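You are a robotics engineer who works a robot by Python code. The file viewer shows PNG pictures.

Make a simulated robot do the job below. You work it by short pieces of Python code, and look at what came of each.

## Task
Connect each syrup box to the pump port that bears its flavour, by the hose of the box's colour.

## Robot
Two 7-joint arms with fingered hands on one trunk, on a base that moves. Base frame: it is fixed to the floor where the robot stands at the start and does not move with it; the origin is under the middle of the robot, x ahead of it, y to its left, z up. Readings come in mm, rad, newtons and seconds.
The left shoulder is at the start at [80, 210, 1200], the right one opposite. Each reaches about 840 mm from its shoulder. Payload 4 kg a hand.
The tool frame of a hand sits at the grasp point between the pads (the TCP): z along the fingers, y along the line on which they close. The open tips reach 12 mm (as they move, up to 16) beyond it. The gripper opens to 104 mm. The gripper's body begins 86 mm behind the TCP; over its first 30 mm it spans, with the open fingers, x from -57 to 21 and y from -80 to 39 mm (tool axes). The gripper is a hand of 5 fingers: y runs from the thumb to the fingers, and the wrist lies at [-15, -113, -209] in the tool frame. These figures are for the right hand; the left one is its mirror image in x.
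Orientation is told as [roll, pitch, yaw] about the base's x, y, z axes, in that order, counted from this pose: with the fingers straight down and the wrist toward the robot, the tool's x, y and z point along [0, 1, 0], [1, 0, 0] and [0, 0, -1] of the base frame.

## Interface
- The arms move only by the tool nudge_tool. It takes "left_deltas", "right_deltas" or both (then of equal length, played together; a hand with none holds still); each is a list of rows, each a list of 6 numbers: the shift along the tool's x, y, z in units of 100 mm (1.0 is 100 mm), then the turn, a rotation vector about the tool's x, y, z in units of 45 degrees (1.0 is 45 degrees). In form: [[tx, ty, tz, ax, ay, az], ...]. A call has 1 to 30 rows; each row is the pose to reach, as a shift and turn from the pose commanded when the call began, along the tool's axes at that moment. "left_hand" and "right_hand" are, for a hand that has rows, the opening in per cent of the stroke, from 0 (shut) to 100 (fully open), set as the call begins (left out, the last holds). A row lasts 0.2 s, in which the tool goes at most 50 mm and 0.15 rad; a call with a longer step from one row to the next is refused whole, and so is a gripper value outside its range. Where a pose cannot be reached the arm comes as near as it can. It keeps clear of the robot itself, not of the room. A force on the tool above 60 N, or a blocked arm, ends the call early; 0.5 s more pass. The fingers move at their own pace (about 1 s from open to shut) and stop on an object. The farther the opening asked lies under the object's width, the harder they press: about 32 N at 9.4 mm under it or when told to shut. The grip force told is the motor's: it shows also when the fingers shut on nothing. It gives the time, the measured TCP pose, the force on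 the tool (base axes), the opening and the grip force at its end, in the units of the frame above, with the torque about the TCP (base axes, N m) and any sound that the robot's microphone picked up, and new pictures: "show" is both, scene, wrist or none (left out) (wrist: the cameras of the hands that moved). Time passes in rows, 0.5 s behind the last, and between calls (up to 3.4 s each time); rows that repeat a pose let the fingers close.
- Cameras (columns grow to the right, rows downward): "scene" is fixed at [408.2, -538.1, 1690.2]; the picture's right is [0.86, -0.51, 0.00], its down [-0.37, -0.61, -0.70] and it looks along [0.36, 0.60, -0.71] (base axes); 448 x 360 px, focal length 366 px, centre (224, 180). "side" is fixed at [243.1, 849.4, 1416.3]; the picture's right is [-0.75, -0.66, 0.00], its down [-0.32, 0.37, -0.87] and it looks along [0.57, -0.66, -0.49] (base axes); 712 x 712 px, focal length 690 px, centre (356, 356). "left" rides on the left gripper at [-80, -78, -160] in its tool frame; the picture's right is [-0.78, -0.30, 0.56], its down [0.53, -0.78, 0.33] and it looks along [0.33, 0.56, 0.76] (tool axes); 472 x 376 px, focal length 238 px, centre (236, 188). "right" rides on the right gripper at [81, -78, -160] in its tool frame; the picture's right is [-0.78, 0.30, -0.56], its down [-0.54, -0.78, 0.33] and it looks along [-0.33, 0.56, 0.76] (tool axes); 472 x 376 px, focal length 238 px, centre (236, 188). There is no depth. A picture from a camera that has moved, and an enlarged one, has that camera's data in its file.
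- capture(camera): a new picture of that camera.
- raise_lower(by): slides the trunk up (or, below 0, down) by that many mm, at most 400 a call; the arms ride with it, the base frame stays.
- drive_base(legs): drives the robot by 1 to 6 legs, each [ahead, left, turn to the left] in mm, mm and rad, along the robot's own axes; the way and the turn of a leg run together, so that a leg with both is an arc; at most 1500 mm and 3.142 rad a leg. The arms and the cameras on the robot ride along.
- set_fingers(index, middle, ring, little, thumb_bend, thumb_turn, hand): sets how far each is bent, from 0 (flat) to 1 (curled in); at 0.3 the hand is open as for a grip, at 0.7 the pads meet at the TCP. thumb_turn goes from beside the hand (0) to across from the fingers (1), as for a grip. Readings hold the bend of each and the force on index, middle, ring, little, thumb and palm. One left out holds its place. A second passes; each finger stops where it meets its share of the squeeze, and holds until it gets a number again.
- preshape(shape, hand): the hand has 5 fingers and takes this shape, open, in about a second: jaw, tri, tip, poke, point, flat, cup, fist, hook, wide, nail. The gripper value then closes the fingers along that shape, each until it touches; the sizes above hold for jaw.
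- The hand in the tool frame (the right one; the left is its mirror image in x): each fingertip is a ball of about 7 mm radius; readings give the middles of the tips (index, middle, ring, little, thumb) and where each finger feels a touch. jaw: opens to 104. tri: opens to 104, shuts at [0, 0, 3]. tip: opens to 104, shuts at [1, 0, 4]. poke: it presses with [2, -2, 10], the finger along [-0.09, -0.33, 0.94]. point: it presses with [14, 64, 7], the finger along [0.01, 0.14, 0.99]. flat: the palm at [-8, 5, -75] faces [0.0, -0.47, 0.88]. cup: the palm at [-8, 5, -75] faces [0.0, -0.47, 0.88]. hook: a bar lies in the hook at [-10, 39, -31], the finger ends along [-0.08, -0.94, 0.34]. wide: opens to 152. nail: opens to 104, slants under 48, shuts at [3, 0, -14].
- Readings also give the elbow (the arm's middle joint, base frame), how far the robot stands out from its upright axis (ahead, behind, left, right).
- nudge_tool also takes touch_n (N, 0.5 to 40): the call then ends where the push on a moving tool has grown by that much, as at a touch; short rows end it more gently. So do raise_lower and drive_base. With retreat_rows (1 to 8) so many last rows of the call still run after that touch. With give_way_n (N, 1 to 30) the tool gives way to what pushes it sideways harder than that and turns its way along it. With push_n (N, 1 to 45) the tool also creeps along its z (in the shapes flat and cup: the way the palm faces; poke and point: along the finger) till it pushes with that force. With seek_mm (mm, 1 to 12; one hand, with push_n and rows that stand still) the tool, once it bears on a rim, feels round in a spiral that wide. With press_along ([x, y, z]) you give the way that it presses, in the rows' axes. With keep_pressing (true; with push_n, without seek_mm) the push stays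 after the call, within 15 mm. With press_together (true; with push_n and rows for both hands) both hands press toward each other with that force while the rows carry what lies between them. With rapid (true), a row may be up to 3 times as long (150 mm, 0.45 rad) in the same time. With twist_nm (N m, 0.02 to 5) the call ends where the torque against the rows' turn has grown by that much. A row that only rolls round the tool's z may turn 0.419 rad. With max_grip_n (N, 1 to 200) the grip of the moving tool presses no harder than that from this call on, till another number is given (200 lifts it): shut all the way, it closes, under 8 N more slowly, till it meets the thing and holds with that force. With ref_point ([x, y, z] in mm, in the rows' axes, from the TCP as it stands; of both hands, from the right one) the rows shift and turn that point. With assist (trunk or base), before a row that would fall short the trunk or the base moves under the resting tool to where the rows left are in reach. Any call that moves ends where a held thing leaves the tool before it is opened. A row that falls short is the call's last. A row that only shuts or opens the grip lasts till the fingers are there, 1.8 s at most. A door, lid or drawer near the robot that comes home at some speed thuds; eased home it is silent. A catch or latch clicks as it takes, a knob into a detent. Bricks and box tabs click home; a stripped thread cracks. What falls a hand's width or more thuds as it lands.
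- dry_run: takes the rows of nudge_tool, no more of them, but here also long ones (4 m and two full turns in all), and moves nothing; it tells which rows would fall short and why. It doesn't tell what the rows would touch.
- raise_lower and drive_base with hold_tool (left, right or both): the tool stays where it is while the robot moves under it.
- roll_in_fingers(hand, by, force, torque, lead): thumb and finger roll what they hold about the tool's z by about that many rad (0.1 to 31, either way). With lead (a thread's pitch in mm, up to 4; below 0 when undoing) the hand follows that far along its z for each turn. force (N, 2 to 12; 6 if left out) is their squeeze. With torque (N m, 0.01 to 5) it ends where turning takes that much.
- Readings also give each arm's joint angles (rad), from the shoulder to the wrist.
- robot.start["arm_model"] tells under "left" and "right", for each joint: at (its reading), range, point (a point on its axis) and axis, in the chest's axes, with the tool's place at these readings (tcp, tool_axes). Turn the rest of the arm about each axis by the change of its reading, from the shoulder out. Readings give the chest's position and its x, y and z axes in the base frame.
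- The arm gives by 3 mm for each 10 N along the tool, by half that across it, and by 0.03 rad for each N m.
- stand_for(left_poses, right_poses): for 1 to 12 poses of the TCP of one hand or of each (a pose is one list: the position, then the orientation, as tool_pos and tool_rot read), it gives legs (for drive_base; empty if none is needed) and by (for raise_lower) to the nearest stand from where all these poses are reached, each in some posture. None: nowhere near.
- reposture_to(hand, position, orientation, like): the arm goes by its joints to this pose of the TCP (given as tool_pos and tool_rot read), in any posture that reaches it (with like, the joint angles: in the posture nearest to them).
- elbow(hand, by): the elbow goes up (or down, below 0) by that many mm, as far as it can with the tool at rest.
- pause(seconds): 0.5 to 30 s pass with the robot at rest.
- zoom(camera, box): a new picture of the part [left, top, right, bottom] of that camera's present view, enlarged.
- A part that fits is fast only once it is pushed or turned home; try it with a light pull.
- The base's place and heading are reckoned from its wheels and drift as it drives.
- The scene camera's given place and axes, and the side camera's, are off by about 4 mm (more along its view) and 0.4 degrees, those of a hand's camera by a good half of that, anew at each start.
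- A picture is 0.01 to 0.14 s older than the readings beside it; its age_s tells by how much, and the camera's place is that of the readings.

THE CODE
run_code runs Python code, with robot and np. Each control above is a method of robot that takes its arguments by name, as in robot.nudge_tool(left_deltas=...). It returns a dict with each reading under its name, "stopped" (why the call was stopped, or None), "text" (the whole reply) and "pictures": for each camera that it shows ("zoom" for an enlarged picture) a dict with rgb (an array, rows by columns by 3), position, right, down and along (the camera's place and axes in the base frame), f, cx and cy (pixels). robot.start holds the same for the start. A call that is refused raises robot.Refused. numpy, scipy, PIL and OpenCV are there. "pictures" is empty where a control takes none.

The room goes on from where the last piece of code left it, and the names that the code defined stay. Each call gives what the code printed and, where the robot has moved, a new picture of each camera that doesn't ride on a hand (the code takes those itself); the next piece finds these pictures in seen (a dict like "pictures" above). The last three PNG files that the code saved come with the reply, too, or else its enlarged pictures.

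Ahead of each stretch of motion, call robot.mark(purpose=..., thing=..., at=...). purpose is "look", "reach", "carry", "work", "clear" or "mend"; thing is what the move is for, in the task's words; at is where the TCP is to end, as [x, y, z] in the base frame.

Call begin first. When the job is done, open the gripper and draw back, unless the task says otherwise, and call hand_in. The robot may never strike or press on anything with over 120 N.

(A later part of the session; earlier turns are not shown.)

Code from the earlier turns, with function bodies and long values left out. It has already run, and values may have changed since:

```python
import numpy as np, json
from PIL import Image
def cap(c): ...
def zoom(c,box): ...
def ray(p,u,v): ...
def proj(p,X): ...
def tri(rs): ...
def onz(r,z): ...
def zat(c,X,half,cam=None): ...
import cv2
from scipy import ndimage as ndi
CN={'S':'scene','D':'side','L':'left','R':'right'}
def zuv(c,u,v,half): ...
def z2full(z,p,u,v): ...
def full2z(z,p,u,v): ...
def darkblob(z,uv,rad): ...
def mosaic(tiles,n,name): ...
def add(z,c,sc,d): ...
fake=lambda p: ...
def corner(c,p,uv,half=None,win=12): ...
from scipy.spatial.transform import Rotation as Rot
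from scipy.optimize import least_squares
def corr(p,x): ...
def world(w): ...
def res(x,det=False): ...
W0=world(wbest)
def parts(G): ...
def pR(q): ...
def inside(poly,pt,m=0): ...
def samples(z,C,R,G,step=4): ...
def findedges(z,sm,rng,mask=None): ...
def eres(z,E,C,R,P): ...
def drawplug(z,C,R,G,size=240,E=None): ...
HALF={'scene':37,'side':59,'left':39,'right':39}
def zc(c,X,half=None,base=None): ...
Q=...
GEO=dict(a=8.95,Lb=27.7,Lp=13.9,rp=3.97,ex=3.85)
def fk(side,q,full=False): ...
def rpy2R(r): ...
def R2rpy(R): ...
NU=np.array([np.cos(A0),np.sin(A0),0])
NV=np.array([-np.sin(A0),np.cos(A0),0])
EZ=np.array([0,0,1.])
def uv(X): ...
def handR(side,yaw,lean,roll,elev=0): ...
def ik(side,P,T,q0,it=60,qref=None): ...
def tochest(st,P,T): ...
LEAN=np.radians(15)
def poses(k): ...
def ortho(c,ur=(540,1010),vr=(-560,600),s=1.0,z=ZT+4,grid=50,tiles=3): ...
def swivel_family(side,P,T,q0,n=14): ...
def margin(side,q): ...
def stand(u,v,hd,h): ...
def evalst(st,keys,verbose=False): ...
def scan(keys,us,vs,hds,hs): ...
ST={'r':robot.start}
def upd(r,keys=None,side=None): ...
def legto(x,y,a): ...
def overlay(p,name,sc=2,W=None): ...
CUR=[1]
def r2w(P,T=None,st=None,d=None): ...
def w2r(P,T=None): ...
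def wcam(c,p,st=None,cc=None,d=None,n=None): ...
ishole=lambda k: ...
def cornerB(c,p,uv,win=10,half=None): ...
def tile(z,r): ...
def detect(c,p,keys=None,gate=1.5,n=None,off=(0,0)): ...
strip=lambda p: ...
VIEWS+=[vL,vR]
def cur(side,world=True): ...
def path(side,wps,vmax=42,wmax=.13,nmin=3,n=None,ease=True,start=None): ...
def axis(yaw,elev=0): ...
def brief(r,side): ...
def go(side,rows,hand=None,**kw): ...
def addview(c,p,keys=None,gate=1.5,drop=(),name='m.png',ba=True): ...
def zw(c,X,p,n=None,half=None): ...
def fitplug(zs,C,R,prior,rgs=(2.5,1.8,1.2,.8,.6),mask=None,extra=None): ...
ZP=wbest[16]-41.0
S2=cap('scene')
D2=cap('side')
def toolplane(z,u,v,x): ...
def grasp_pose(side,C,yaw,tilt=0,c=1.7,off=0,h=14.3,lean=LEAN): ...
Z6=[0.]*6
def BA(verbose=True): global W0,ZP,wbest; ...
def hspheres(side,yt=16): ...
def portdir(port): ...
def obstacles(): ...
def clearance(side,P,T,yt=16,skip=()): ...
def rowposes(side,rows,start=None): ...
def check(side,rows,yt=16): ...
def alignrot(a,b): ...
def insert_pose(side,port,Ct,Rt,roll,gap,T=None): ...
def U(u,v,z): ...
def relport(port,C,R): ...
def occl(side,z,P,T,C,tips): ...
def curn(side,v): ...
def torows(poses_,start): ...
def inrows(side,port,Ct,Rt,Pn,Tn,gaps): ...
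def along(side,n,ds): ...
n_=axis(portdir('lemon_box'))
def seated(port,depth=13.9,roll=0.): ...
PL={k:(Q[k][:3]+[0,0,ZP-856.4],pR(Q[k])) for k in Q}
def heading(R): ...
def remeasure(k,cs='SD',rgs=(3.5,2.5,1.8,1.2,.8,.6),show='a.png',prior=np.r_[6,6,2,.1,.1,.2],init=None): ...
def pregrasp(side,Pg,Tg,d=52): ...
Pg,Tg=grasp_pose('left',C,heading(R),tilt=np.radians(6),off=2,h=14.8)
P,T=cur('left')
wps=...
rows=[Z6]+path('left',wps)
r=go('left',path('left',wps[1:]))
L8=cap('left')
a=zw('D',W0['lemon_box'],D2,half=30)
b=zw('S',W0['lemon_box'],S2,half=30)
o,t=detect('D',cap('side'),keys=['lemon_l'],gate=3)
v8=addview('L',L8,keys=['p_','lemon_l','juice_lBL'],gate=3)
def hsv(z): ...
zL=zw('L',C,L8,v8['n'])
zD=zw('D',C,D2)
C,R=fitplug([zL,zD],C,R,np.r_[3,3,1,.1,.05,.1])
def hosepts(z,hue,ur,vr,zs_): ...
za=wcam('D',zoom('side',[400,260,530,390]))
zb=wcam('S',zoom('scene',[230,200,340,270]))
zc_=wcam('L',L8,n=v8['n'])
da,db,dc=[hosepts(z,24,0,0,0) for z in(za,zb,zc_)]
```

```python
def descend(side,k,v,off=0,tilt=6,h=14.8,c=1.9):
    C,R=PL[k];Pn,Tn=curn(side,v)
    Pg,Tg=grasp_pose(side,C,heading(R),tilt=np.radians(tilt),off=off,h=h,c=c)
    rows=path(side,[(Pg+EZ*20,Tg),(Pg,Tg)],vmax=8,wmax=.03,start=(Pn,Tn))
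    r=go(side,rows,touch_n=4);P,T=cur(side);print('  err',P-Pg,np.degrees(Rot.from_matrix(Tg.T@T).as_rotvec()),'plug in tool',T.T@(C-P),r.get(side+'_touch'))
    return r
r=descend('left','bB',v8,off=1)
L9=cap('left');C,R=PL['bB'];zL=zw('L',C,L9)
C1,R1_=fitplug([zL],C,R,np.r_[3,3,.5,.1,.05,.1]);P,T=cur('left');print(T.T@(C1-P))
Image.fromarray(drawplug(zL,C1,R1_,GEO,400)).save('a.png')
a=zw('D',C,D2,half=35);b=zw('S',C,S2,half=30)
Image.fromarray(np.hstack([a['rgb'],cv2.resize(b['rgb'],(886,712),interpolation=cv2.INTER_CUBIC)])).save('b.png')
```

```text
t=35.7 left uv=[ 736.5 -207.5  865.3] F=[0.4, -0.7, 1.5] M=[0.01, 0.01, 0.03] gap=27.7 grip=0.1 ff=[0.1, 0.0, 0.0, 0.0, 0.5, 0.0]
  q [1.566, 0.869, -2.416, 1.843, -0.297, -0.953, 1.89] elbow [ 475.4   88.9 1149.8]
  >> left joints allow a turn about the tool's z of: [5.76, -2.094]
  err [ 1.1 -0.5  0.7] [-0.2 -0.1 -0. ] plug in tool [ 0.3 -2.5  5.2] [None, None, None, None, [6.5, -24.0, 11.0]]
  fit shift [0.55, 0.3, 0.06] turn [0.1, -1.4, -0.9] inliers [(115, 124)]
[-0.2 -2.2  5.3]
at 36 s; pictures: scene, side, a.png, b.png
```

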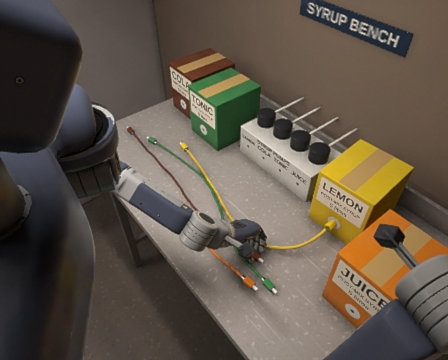

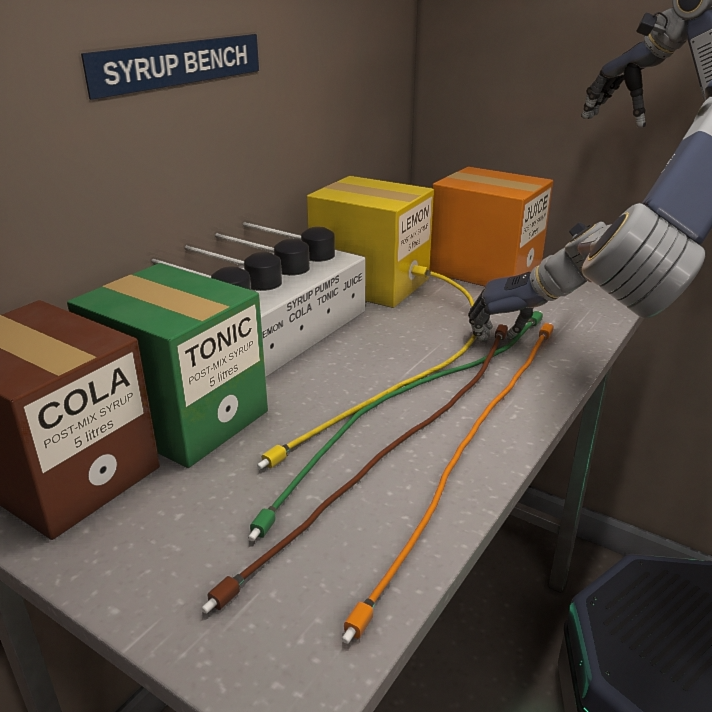

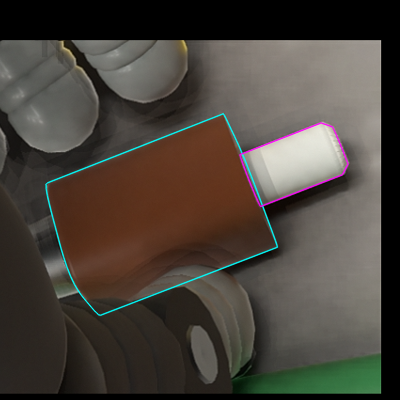

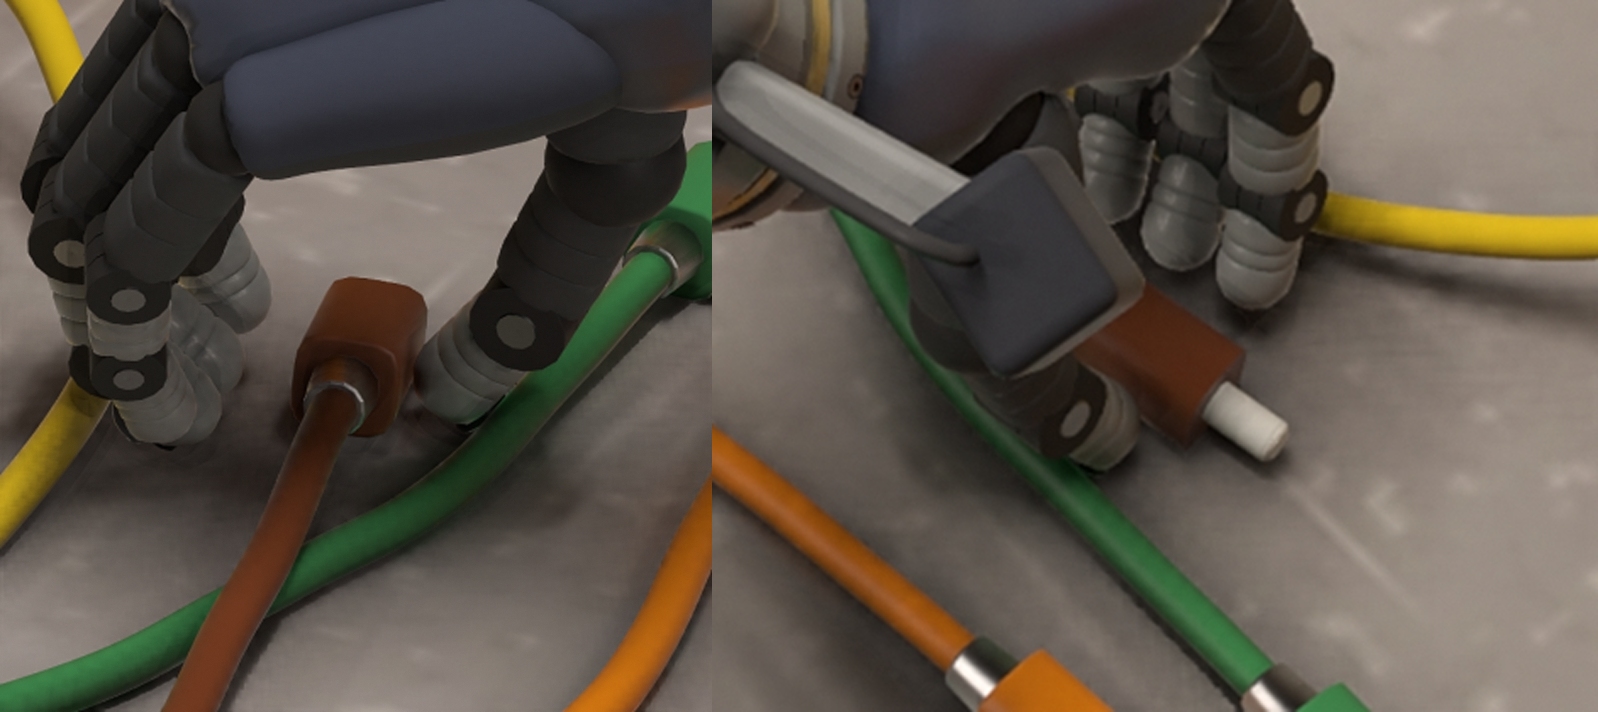

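```python
HC={'left':'L','right':'R'}
def grip(side,k):
    r=go(side,[Z6],0);print(r[side+'_fingertips'],r.get(side+'_touch'))
    c=HC[side];p=cap(side);C,R=PL[k];z=zw(c,C,p)
    C,R=fitplug([z],C,R,np.r_[3,3,.6,.15,.06,.1],rgs=(3.5,2.5,1.8,1.2,.8,.6));P,T=cur(side)
    Image.fromarray(drawplug(z,C,R,GEO,400)).save('a.png')
    Ct,Rt=T.T@(C-P),T.T@R;print('in tool',Ct,np.round(Rt[:,0],3).tolist(),'lean',np.degrees(np.arcsin(Rt[2,0])).round(1));return Ct,Rt
PL['bB']=(C1,R1_)
Ct,Rt=grip('left','bB')
P,T=cur('left');Pi,Ti=insert_pose('left','p_cola',Ct,Rt,20,45)
rad=np.radians
wps=[(P+EZ*40,T),(U(775,-180,990),handR('left',rad(-28),LEAN,rad(8))),(U(850,-30,980),handR('left',rad(14),LEAN,rad(20))),(Pi-NU*18+EZ*14,Ti),(Pi,Ti)]
rows=path('left',wps);check('left',rows)
print('home',clearance('left',*insert_pose('left','p_cola',Ct,Rt,20,-14)),clearance('left',*insert_pose('left','p_cola',Ct,Rt,20,-14),skip=range(4)))
```

```text
t=36.9 left uv=[ 736.2 -207.5  865.7] F=[-1.1, -0.7, 0.4] M=[0.03, 0.02, 0.03] gap=11.5 grip=31.6 ff=[15.2, 9.9, 1.7, 0.0, 29.4, 0.0]
  q [1.566, 0.869, -2.416, 1.845, -0.297, -0.955, 1.888] elbow [ 477.8   90.7 1146.6]
  >> left joints allow a turn about the tool's z of: [5.76, -2.094]
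[[-14.5, 9.9, 2.9], [9.8, 14.3, 3.8], [26.6, 9.8, 1.2], [41.9, 10.8, -12.0], [0.2, -12.6, 2.0]] [[-14.5, 6.5, 4.1], [10.8, 10.4, 3.5], [28.2, 7.9, 5.8], None, [-0.6, -9.1, 3.8]]
  fit shift [0.12, 3.71, 0.15] turn [-1.9, 4.1, -4.8] inliers [(86, 99)]
in tool [-0.3  1.8  6. ] [-0.914, -0.115, 0.388] lean 22.8
19 rows [(167.6, 'juice', 22), (170.0, 'lemon', 5), (168.4, 'lemon', 2), (163.4, 'lemon', 2), (159.2, 'lemon', 2), (155.7, 'lemon', 2), (153.0, 'lemon', 2), (150.9, 'lemon', 2), (148.7, 'lemon', 1), (149.1, 'lemon', 0), (150.4, 'lemon', 0), (149.2, 'lemon', 12), (148.9, 'lemon', 13), (139.5, 'pump', 0), (121.8, 'pump', 0), (106.6, 'pump', 0), (91.7, 'pump', 0), (73.1, 'pump', 0), (61.9, 'pump', 0)]
every row is in reach
left 
home (2.9, 'pump', 0) (4.1, 'pump', 12)
at 37 s; pictures: scene, side, a.png
```

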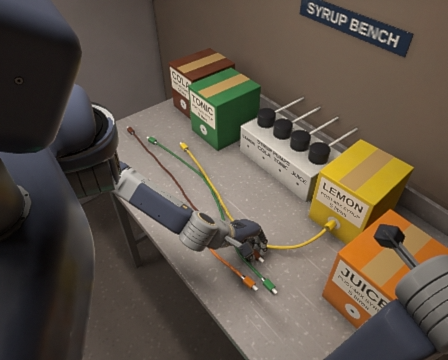

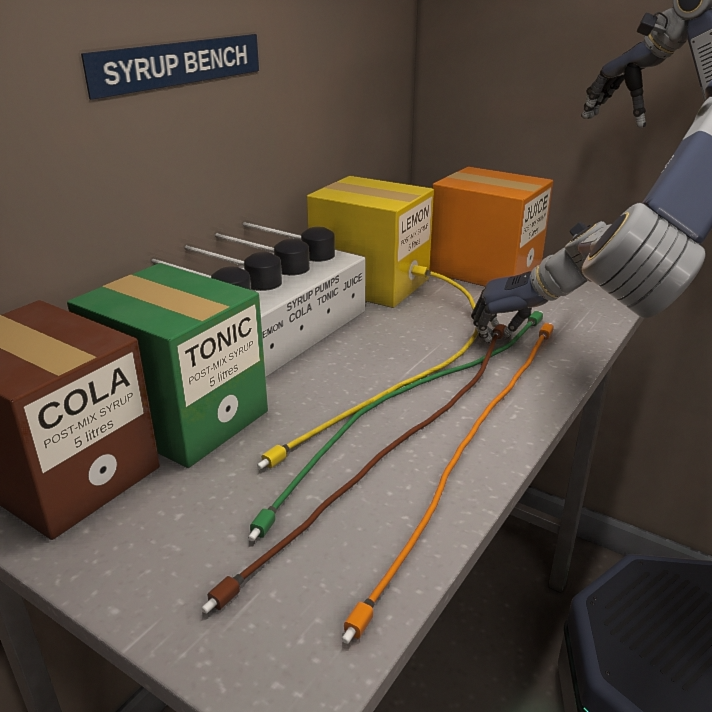

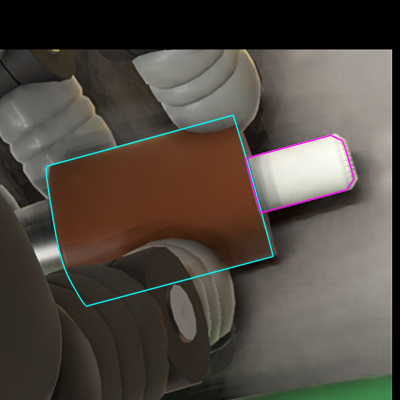

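```python
C=P+T@Ct
a=zw('D',C,D2,half=30);b=zw('S',C,S2,half=25)
Image.fromarray(np.hstack([a['rgb'],cv2.resize(b['rgb'],(886,712),interpolation=cv2.INTER_CUBIC)])).save('b.png')
p=cap('left');zL=zw('L',C,p)
C2,R2_=fitplug([zL,a,b],C,T@Rt,np.r_[3,3,2,.15,.1,.1]);print(T.T@(C2-P),np.round(T.T@R2_,3).tolist(),uv(C2),np.degrees(heading(R2_)),np.degrees(np.arcsin(R2_[2,:2])))
print('tips in plug frame',[np.round(R2_.T@(P+T@t-C2),1).tolist() for t in np.array(ST['r']['left_fingertips'])])
mosaic([drawplug(z,C2,R2_,GEO,330) for z in(zL,a,b)],3,'a.png')
```

```text
fit shift [-0.11, -0.47, 0.23] turn [3.4, -1.2, -0.2] inliers [(61, 100), (41, 46), (81, 88)]
[-0.2  1.4  5.7] [[-0.922, -0.087, -0.376], [-0.117, 0.992, 0.055], [0.368, 0.095, -0.925]] [ 738.5 -208.7  860.5] -74.91558918832635 [-7.4  2.2]
tips in plug frame [[11.2, 9.4, 8.4], [-11.4, 11.7, -1.3], [-27.4, 5.6, -5.5], [-46.5, 4.0, 1.0], [-0.1, -14.3, 2.5]]
at 37 s; pictures: b.png, a.png
```

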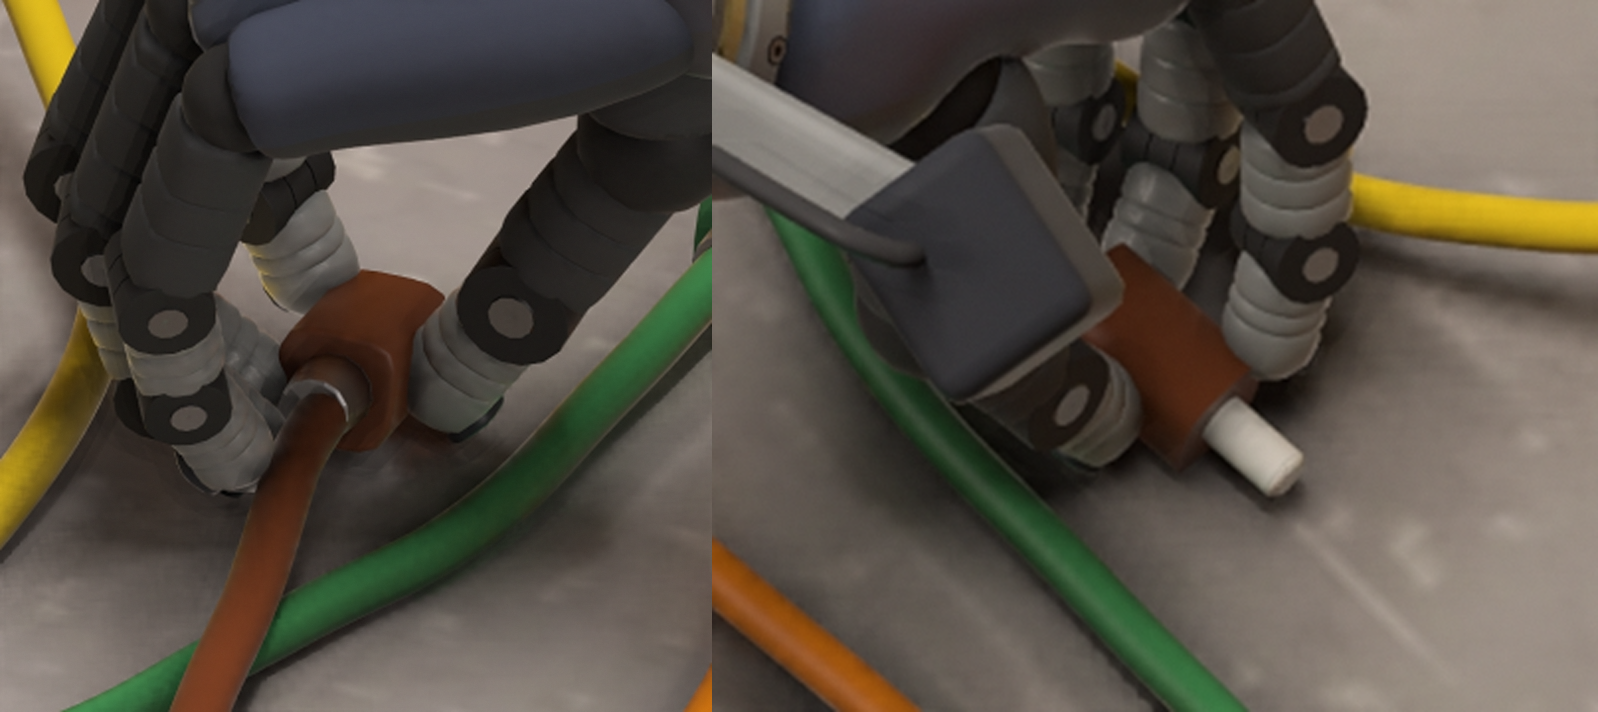

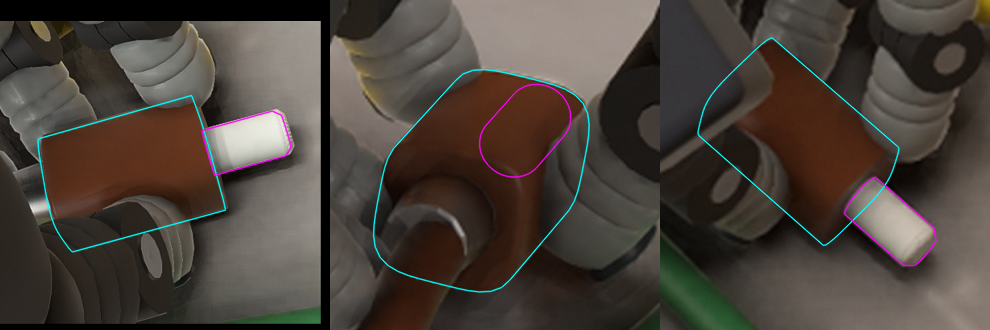

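```python
Cq,Rq=PL['bB']
Cm=(Cq+C2)/2
Pg,Tg=grasp_pose('left',Cm,rad(-71),tilt=rad(2),off=-.5,h=13.8,c=2.2,lean=rad(7))
robot.mark(purpose='mend',thing='brown hose plug',at=w2r(Pg).round().tolist())
r=go('left',[Z6]+path('left',[(Pg,Tg)],n=3),25);print(r['left_fingertips'],r.get('left_touch'))
P,T=cur('left');p=cap('left');zs=[zw('L',Cm,p),zw('D',Cm,D2),zw('S',Cm,S2)]
C,R=fitplug(zs[:1],Cm,Rq,np.r_[3,3,.5,.1,.05,.1]);print(T.T@(C-P),np.round(T.T@R,3).tolist(),uv(C),np.degrees(heading(R)),np.degrees(np.arcsin(R[2,:2])))
print('tips in plug frame',[np.round(R.T@(P+T@t-C),1).tolist() for t in np.array(r['left_fingertips'])])
mosaic([drawplug(z,C,R,GEO,330) for z in zs],3,'a.png')
```

```text
t=39.5 left uv=[ 735.8 -207.6  863.7] F=[0.2, 0.3, 0.1] M=[-0.06, 0.01, -0.02] gap=26.5 grip=0.0 ff=[0.0, 0.0, 0.0, 0.0, 0.0, 0.1]
  q [1.421, 0.878, -2.307, 1.843, -0.093, -1.101, 1.723] elbow [ 506.3   79.1 1149. ]
  >> left joints allow a turn about the tool's z of: [5.934, -1.571]
[[-5.7, 20.1, 4.2], [10.7, 18.9, 3.8], [28.0, 20.5, -0.5], [41.9, 22.5, -11.7], [0.1, -21.4, 3.0]] None
  fit shift [-0.22, 1.08, -0.6] turn [0.8, 1.3, 2.4] inliers [(133, 133)]
[-0.8  1.8  4.2] [[-0.973, 0.06, -0.224], [0.061, 0.998, 0.001], [0.224, -0.012, -0.975]] [ 737.9 -208.5  859.7] -67.45377156983615 [-5.8  2.2]
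tips in plug frame [[5.8, 18.0, 1.1], [-10.3, 17.8, -2.1], [-28.0, 20.5, -1.8], [-43.9, 23.4, 6.0], [-2.6, -23.1, 1.0]]
at 40 s; pictures: scene, side, a.png
```

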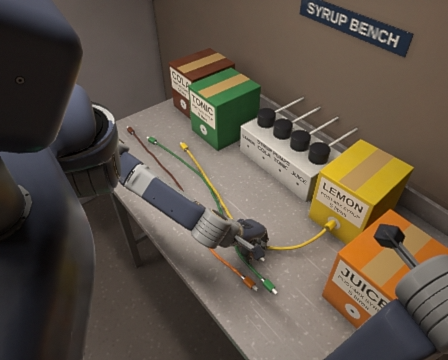

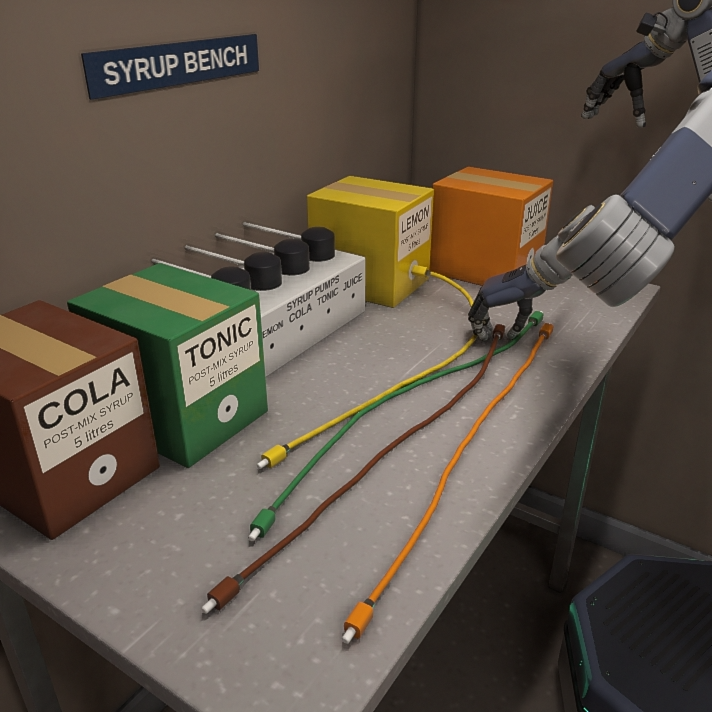

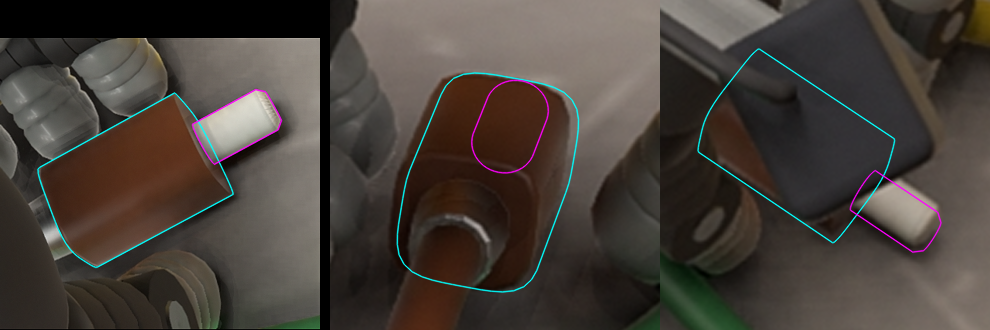

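```python
PL['bB']=(C,R)
Ct,Rt=grip('left','bB')
def tipsinplug(side,Ct,Rt): print('tips in plug frame',[np.round(Rt.T@(t-Ct),1).tolist() for t in np.array(ST['r'][side+'_fingertips'])])
tipsinplug('left',Ct,Rt)
P,T=cur('left');Pi,Ti=insert_pose('left','p_cola',Ct,Rt,20,45)
wps=[(P+EZ*40,T),(U(775,-180,990),handR('left',rad(-28),rad(10),rad(8))),(U(850,-30,980),handR('left',rad(14),LEAN,rad(20))),(Pi-NU*18+EZ*14,Ti),(Pi,Ti)]
rows=path('left',wps);check('left',rows)
print('home',clearance('left',*insert_pose('left','p_cola',Ct,Rt,20,-14)),clearance('left',*insert_pose('left','p_cola',Ct,Rt,20,-14),skip=range(4)))
```

```text
t=41.0 left uv=[ 735.6 -207.9  864. ] F=[0.1, -0.1, 1.1] M=[0.01, -0.02, -0.02] gap=9.0 grip=31.9 ff=[18.5, 9.8, 0.3, 0.0, 28.4, 0.0]
  q [1.421, 0.878, -2.307, 1.843, -0.093, -1.101, 1.723] elbow [ 506.3   79.1 1149. ]
  >> left joints allow a turn about the tool's z of: [5.934, -1.571]
[[-5.7, 13.6, 5.3], [11.1, 12.7, 3.9], [28.7, 7.9, 1.1], [43.0, 8.4, -12.5], [-1.6, -12.8, 2.1]] [[-5.7, 10.2, 4.3], [11.4, 8.9, 5.0], [24.1, 3.4, 0.1], None, [-0.6, -8.0, 2.3]]
  fit shift [0.8, -0.74, 0.18] turn [-7.4, -0.6, 0.6] inliers [(108, 110)]
in tool [-1.4  1.3  4.5] [-0.974, 0.073, 0.214] lean 12.4
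tips in plug frame [[5.2, 11.9, 1.7], [-11.5, 12.5, -0.5], [-29.6, 9.2, -2.0], [-46.4, 9.6, 8.4], [-1.4, -14.2, 0.6]]
19 rows [(143.8, 'juice', 22), (148.9, 'juice', 22), (149.3, 'juice', 22), (147.8, 'juice', 22), (148.7, 'juice', 22), (152.1, 'lemon', 2), (149.6, 'lemon', 2), (147.9, 'lemon', 2), (148.0, 'lemon', 2), (149.1, 'lemon', 1), (150.4, 'lemon', 0), (149.2, 'lemon', 12), (148.6, 'lemon', 13), (140.8, 'pump', 0), (122.9, 'pump', 0), (106.2, 'pump', 0), (89.7, 'pump', 1), (70.3, 'pump', 1), (58.8, 'pump', 1)]
every row is in reach
left 
home (-0.2, 'pump', 1) (7.7, 'pump', 12)
at 41 s; pictures: scene, side, a.png
```

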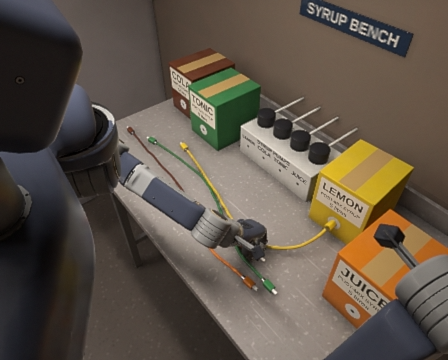

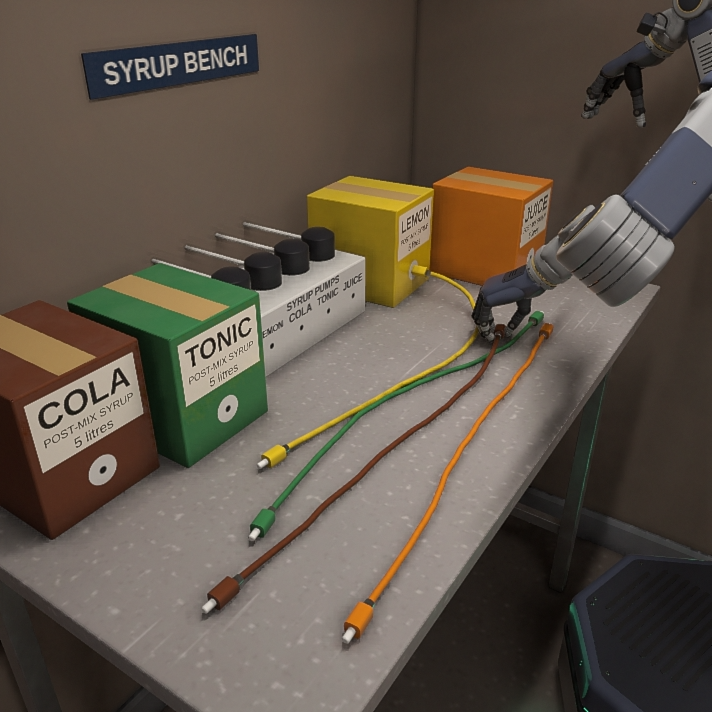

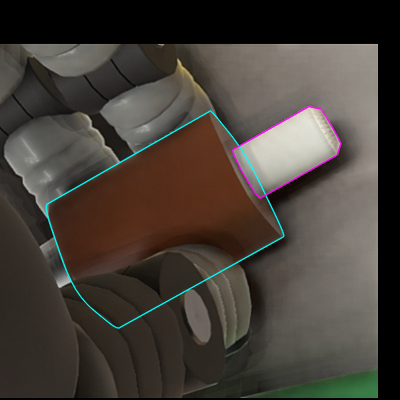

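```python
robot.mark(purpose='carry',thing='brown hose plug to the COLA pump port',at=w2r(insert_pose('left','p_cola',Ct,Rt,20,-14)[0]).round().tolist())
r=go('left',rows);print(r['left_fingertips'],r.get('left_touch'))
L10=cap('left');overlay(wcam('L',L10),'a.png')
P,T=cur('left');C,R=P+T@Ct,T@Rt
def two(C,hd=45,hs=34,name='b.png'):
    a=zw('D',C,D2,half=hd);b=zw('S',C,S2,half=hs)
    Image.fromarray(np.hstack([a['rgb'],cv2.resize(b['rgb'],(886,712),interpolation=cv2.INTER_CUBIC)])).save(name)
two(C)
```

```text
t=45.3 left uv=[909.8  33.4 903.1] F=[0.4, -0.8, 0.1] M=[0.01, -0.02, 0.03] gap=6.6 grip=32.3 ff=[20.1, 9.2, 0.8, 0.0, 31.7, 0.0]
  q [1.201, 0.864, -1.194, 1.107, 0.469, -1.342, 1.754] elbow [ 542.1   42.8 1129.6]
  >> left joints allow a turn about the tool's z of: [1.222, -1.047]
[[-5.7, 13.6, 5.3], [11.3, 12.3, 3.8], [28.2, 4.8, 0.5], [43.2, 6.4, -12.3], [-3.6, -13.4, 1.8]] [[-5.6, 11.3, 4.7], [9.9, 7.5, 4.5], [22.6, 2.2, -1.4], None, [-2.1, -7.6, 3.3]]
at 45 s; pictures: scene, side, a.png, b.png
```

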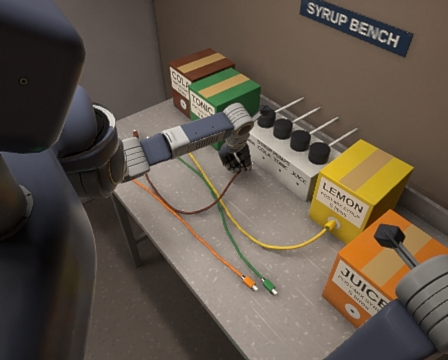

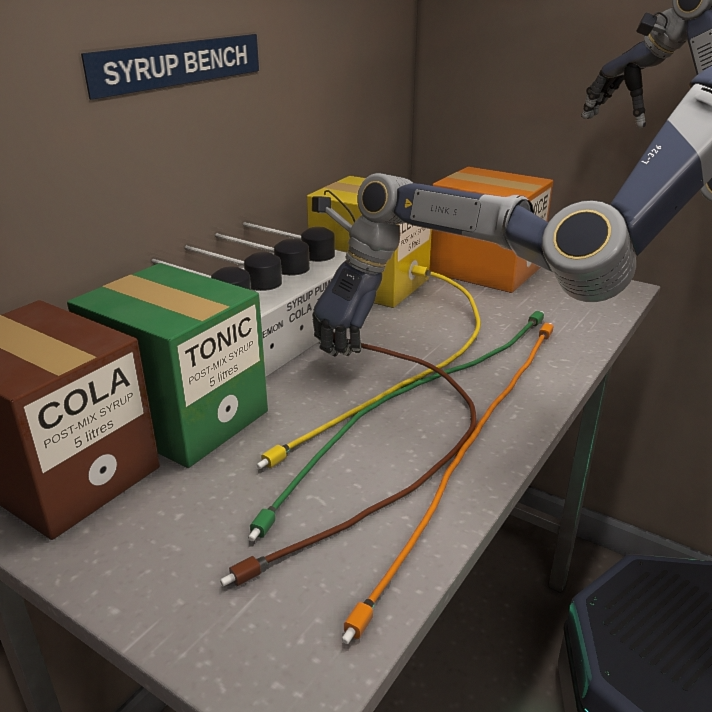

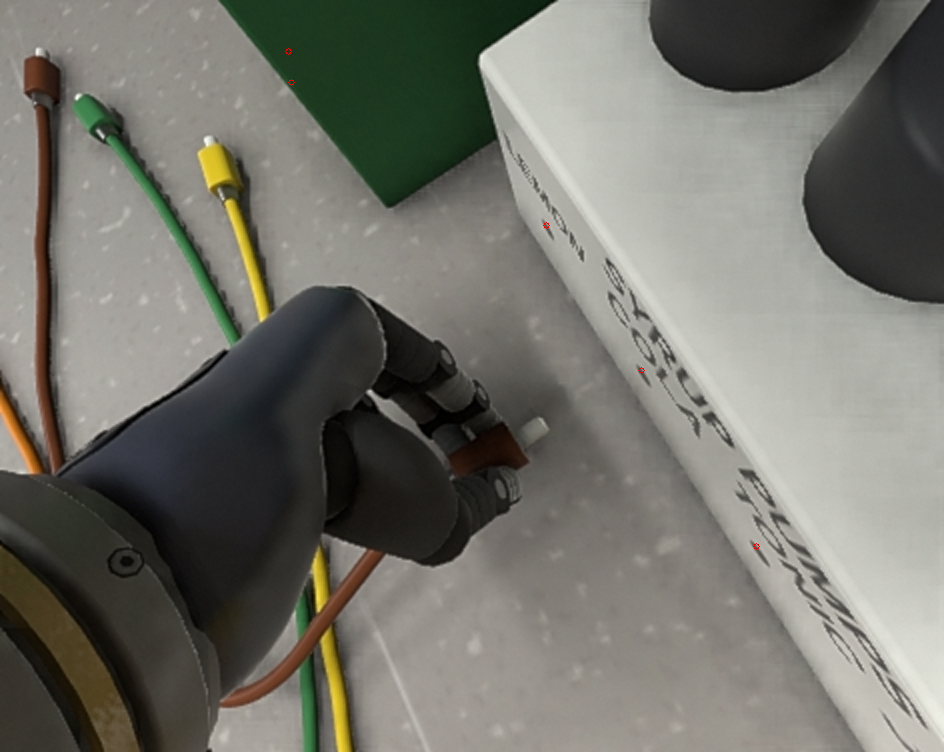

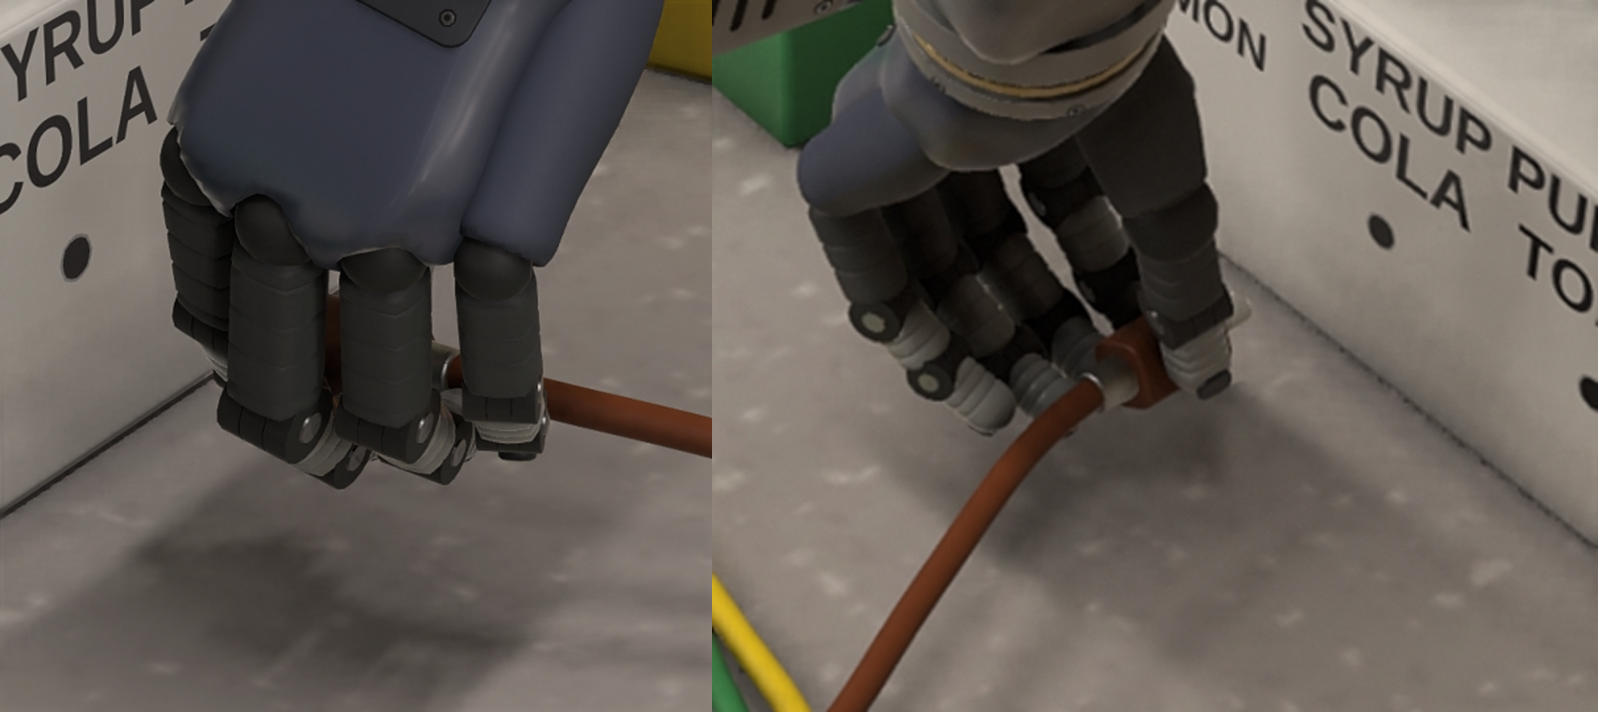

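```python
def holes(c,p,keys,off=(0,0),n=None,name='m.png'):
    q=wcam(c,p,n=n);o={};tl=[]
    for k in keys:
        u=proj(q,W0[k])+off;z=zuv(CN[c],*u,HALF[CN[c]])
        cen,a=darkblob(z,full2z(z,p,*u),10);o[k]=z2full(z,p,*cen);tl.append(cv2.resize(tile(z,cen),None,fx=2,fy=2))
    mosaic(tl,len(tl),name);return o
def localfit(c,p,o,s=np.r_[[1.5]*3,[.003]*3]):
    ks=list(o)
    f=lambda n:np.r_[((proj(wcam(c,p,n=n),np.array([W0[k] for k in ks]))-np.array([o[k] for k in ks]))/.1).ravel(),n/s]
    so=least_squares(f,np.zeros(6),x_scale=s);print('  local n',np.round(so.x*[1,1,1,57.3,57.3,57.3],2).tolist(),'res px',np.round(so.fun[:-6]*.1,2).tolist())
    return dict(c=c,p=strip(p),st=CUR[0],obs=o,n=so.x)
o=holes('L',L10,['p_lemon','p_cola','p_tonic'],off=(1,3))
v10=localfit('L',L10,o)
def measure_held(side,v,p,Ct,Rt,port,fixed='S',first=(4.5,3.5,2.5,1.8,1.2,.8,.6),name='a.png'):
    Pn,Tn=curn(side,v);C,R=Pn+Tn@Ct,Tn@Rt
    zs=[zw(v['c'],C,p,v['n'])]+[zw(c,C,{'S':S2,'D':D2}[c]) for c in fixed]
    C1,R1=fitplug(zs[:1],C,R,np.r_[3,3,1,.15,.1,.15],rgs=first);relport(port,C1,R1)
    t=[drawplug(z,C1,R1,GEO,330) for z in zs]
    if fixed:
        C1,R1=fitplug(zs,C1,R1,np.r_[3,3,3,.15,.1,.1],rgs=(1.5,1.2,.8,.6,.6));relport(port,C1,R1)
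        t+=[drawplug(z,C1,R1,GEO,330) for z in zs]
    mosaic(t,len(zs),name)
    Ct,Rt=Tn.T@(C1-Pn),Tn.T@R1;print('  in tool',Ct,np.round(Rt[:,0],3).tolist());tipsinplug(side,Ct,Rt)
    return Pn,Tn,Ct,Rt
Pn,Tn,Ct2,Rt2=measure_held('left',v10,L10,Ct,Rt,'p_cola')
```

```text
local n [-0.54, -2.12, 0.87, 0.04, -0.01, -0.02] res px [0.02, 0.01, -0.04, -0.02, 0.01, 0.0]
  fit shift [0.17, -2.6, 0.26] turn [2.7, 3.7, 5.6] inliers [(82, 96)]
  tip vs p_cola: depth -43.62 left 3.08 up -2.53 | yaw 3.5 elev -5.7
  fit shift [0.28, -0.08, -0.15] turn [-7.3, -2.3, -1.1] inliers [(78, 97), (40, 57)]
  tip vs p_cola: depth -43.25 left 3.01 up -1.44 | yaw 3.6 elev -3.2
  in tool [-2.1 -1.3  4.2] [-0.958, 0.148, 0.245]
tips in plug frame [[5.9, 13.9, 2.8], [-11.0, 15.7, 0.4], [-29.1, 11.1, -1.6], [-46.3, 13.4, 7.8], [-1.0, -12.4, 0.1]]
at 45 s; pictures: m.png, a.png
```

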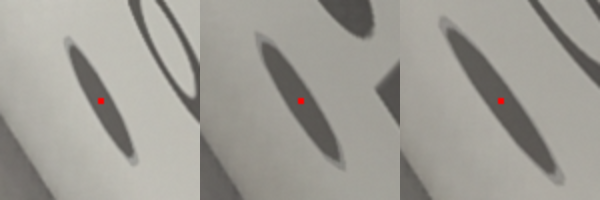

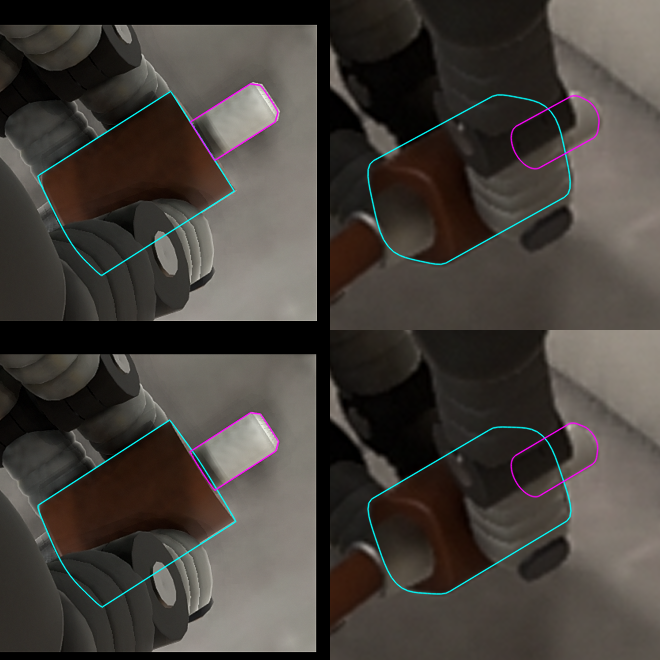

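```python
C,R=Pn+Tn@Ct2,Tn@Rt2
def big(z,C,R,size=640,draw=True,gain=1.3):
    P=parts(GEO);c=proj(z,C+R[:,0]*6);ext=np.abs(proj(z,np.vstack([P['body'],P['pin']])@R.T+C)-c).max()*1.25
    s=size/(2*ext);M=np.array([[s,0,size/2-s*(c[0]-.5)-.5],[0,s,size/2-s*(c[1]-.5)-.5]])
    t=cv2.warpAffine((255*(z['rgb']/255.)**(1/gain)).astype(np.uint8),M,(size,size),flags=cv2.INTER_CUBIC)
    if draw:
        for k,i,j,tt,n,pt in samples(z,C,R,GEO,step=14/s):
            w=(pt-c)*s+size/2-.5;cv2.circle(t,(int(round(w[0])),int(round(w[1]))),1,(0,255,255),-1)
    return t
zL=zw('L',C,L10,v10['n'],half=25);zS=zw('S',C,S2,half=20)
mosaic([big(zL,C,R),big(zS,C,R)],2,'a.png')
```

```text
at 45 s; pictures: a.png
```

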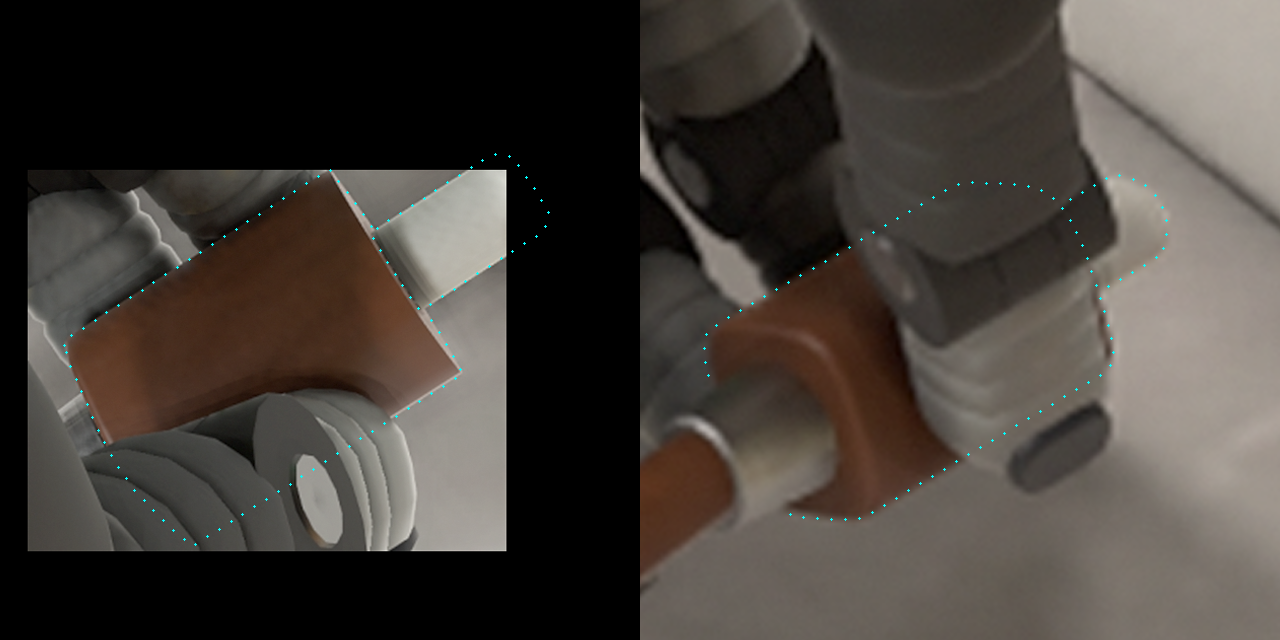

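```python
Ct,Rt=Ct2,Rt2
Pi,Ti=insert_pose('left','p_cola',Ct,Rt,0,8,T=Tn)
rows=path('left',[(Pi,Ti)],vmax=14,start=(Pn,Tn));print(len(rows))
r=go('left',rows);print(r['left_fingertips'])
L11=cap('left')
v11=dict(c='L',p=strip(L11),st=1,obs={},n=v10['n'])
Pn,Tn,Ct2,Rt2=measure_held('left',v11,L11,Ct,Rt,'p_cola',first=(1.8,1.2,.8,.6))
C,R=Pn+Tn@Ct2,Tn@Rt2
zL=zw('L',C+R[:,0]*6,L11,v10['n']);zS=zw('S',C,S2,half=25)
mosaic([big(zL,C,R),big(zS,C,R)],2,'b.png')
```

```text
5
t=46.8 left uv=[945.   30.6 903. ] F=[-0.2, -0.2, 0.6] M=[-0.01, 0.02, 0.04] gap=6.6 grip=32.0 ff=[19.9, 9.4, 0.8, 0.1, 31.7, 0.0]
  q [1.117, 0.902, -1.154, 0.984, 0.496, -1.227, 1.691] elbow [ 562.5   38.4 1136.1]
  >> left joints allow a turn about the tool's z of: [1.047, -0.873]
[[-5.7, 13.6, 5.3], [11.3, 12.3, 3.8], [28.2, 4.8, 0.5], [43.2, 6.4, -12.3], [-3.6, -13.4, 1.8]]
  fit shift [0.52, 2.38, 0.95] turn [3.1, 1.1, 0.6] inliers [(92, 103)]
  tip vs p_cola: depth -7.29 left 0.56 up -1.01 | yaw -0.1 elev -1.5
  fit shift [-0.07, 1.09, -1.59] turn [-2.6, -0.8, -0.6] inliers [(88, 102), (34, 68)]
  tip vs p_cola: depth -7.40 left 0.69 up -2.43 | yaw -0.3 elev -0.5
  in tool [-1.7  2.1  5.5] [-0.957, 0.147, 0.249]
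tips in plug frame [[5.5, 10.4, 3.3], [-11.4, 12.1, 0.8], [-29.5, 7.5, -1.2], [-46.8, 9.9, 8.1], [-1.4, -15.9, 0.8]]
at 47 s; pictures: scene, side, a.png, b.png
```

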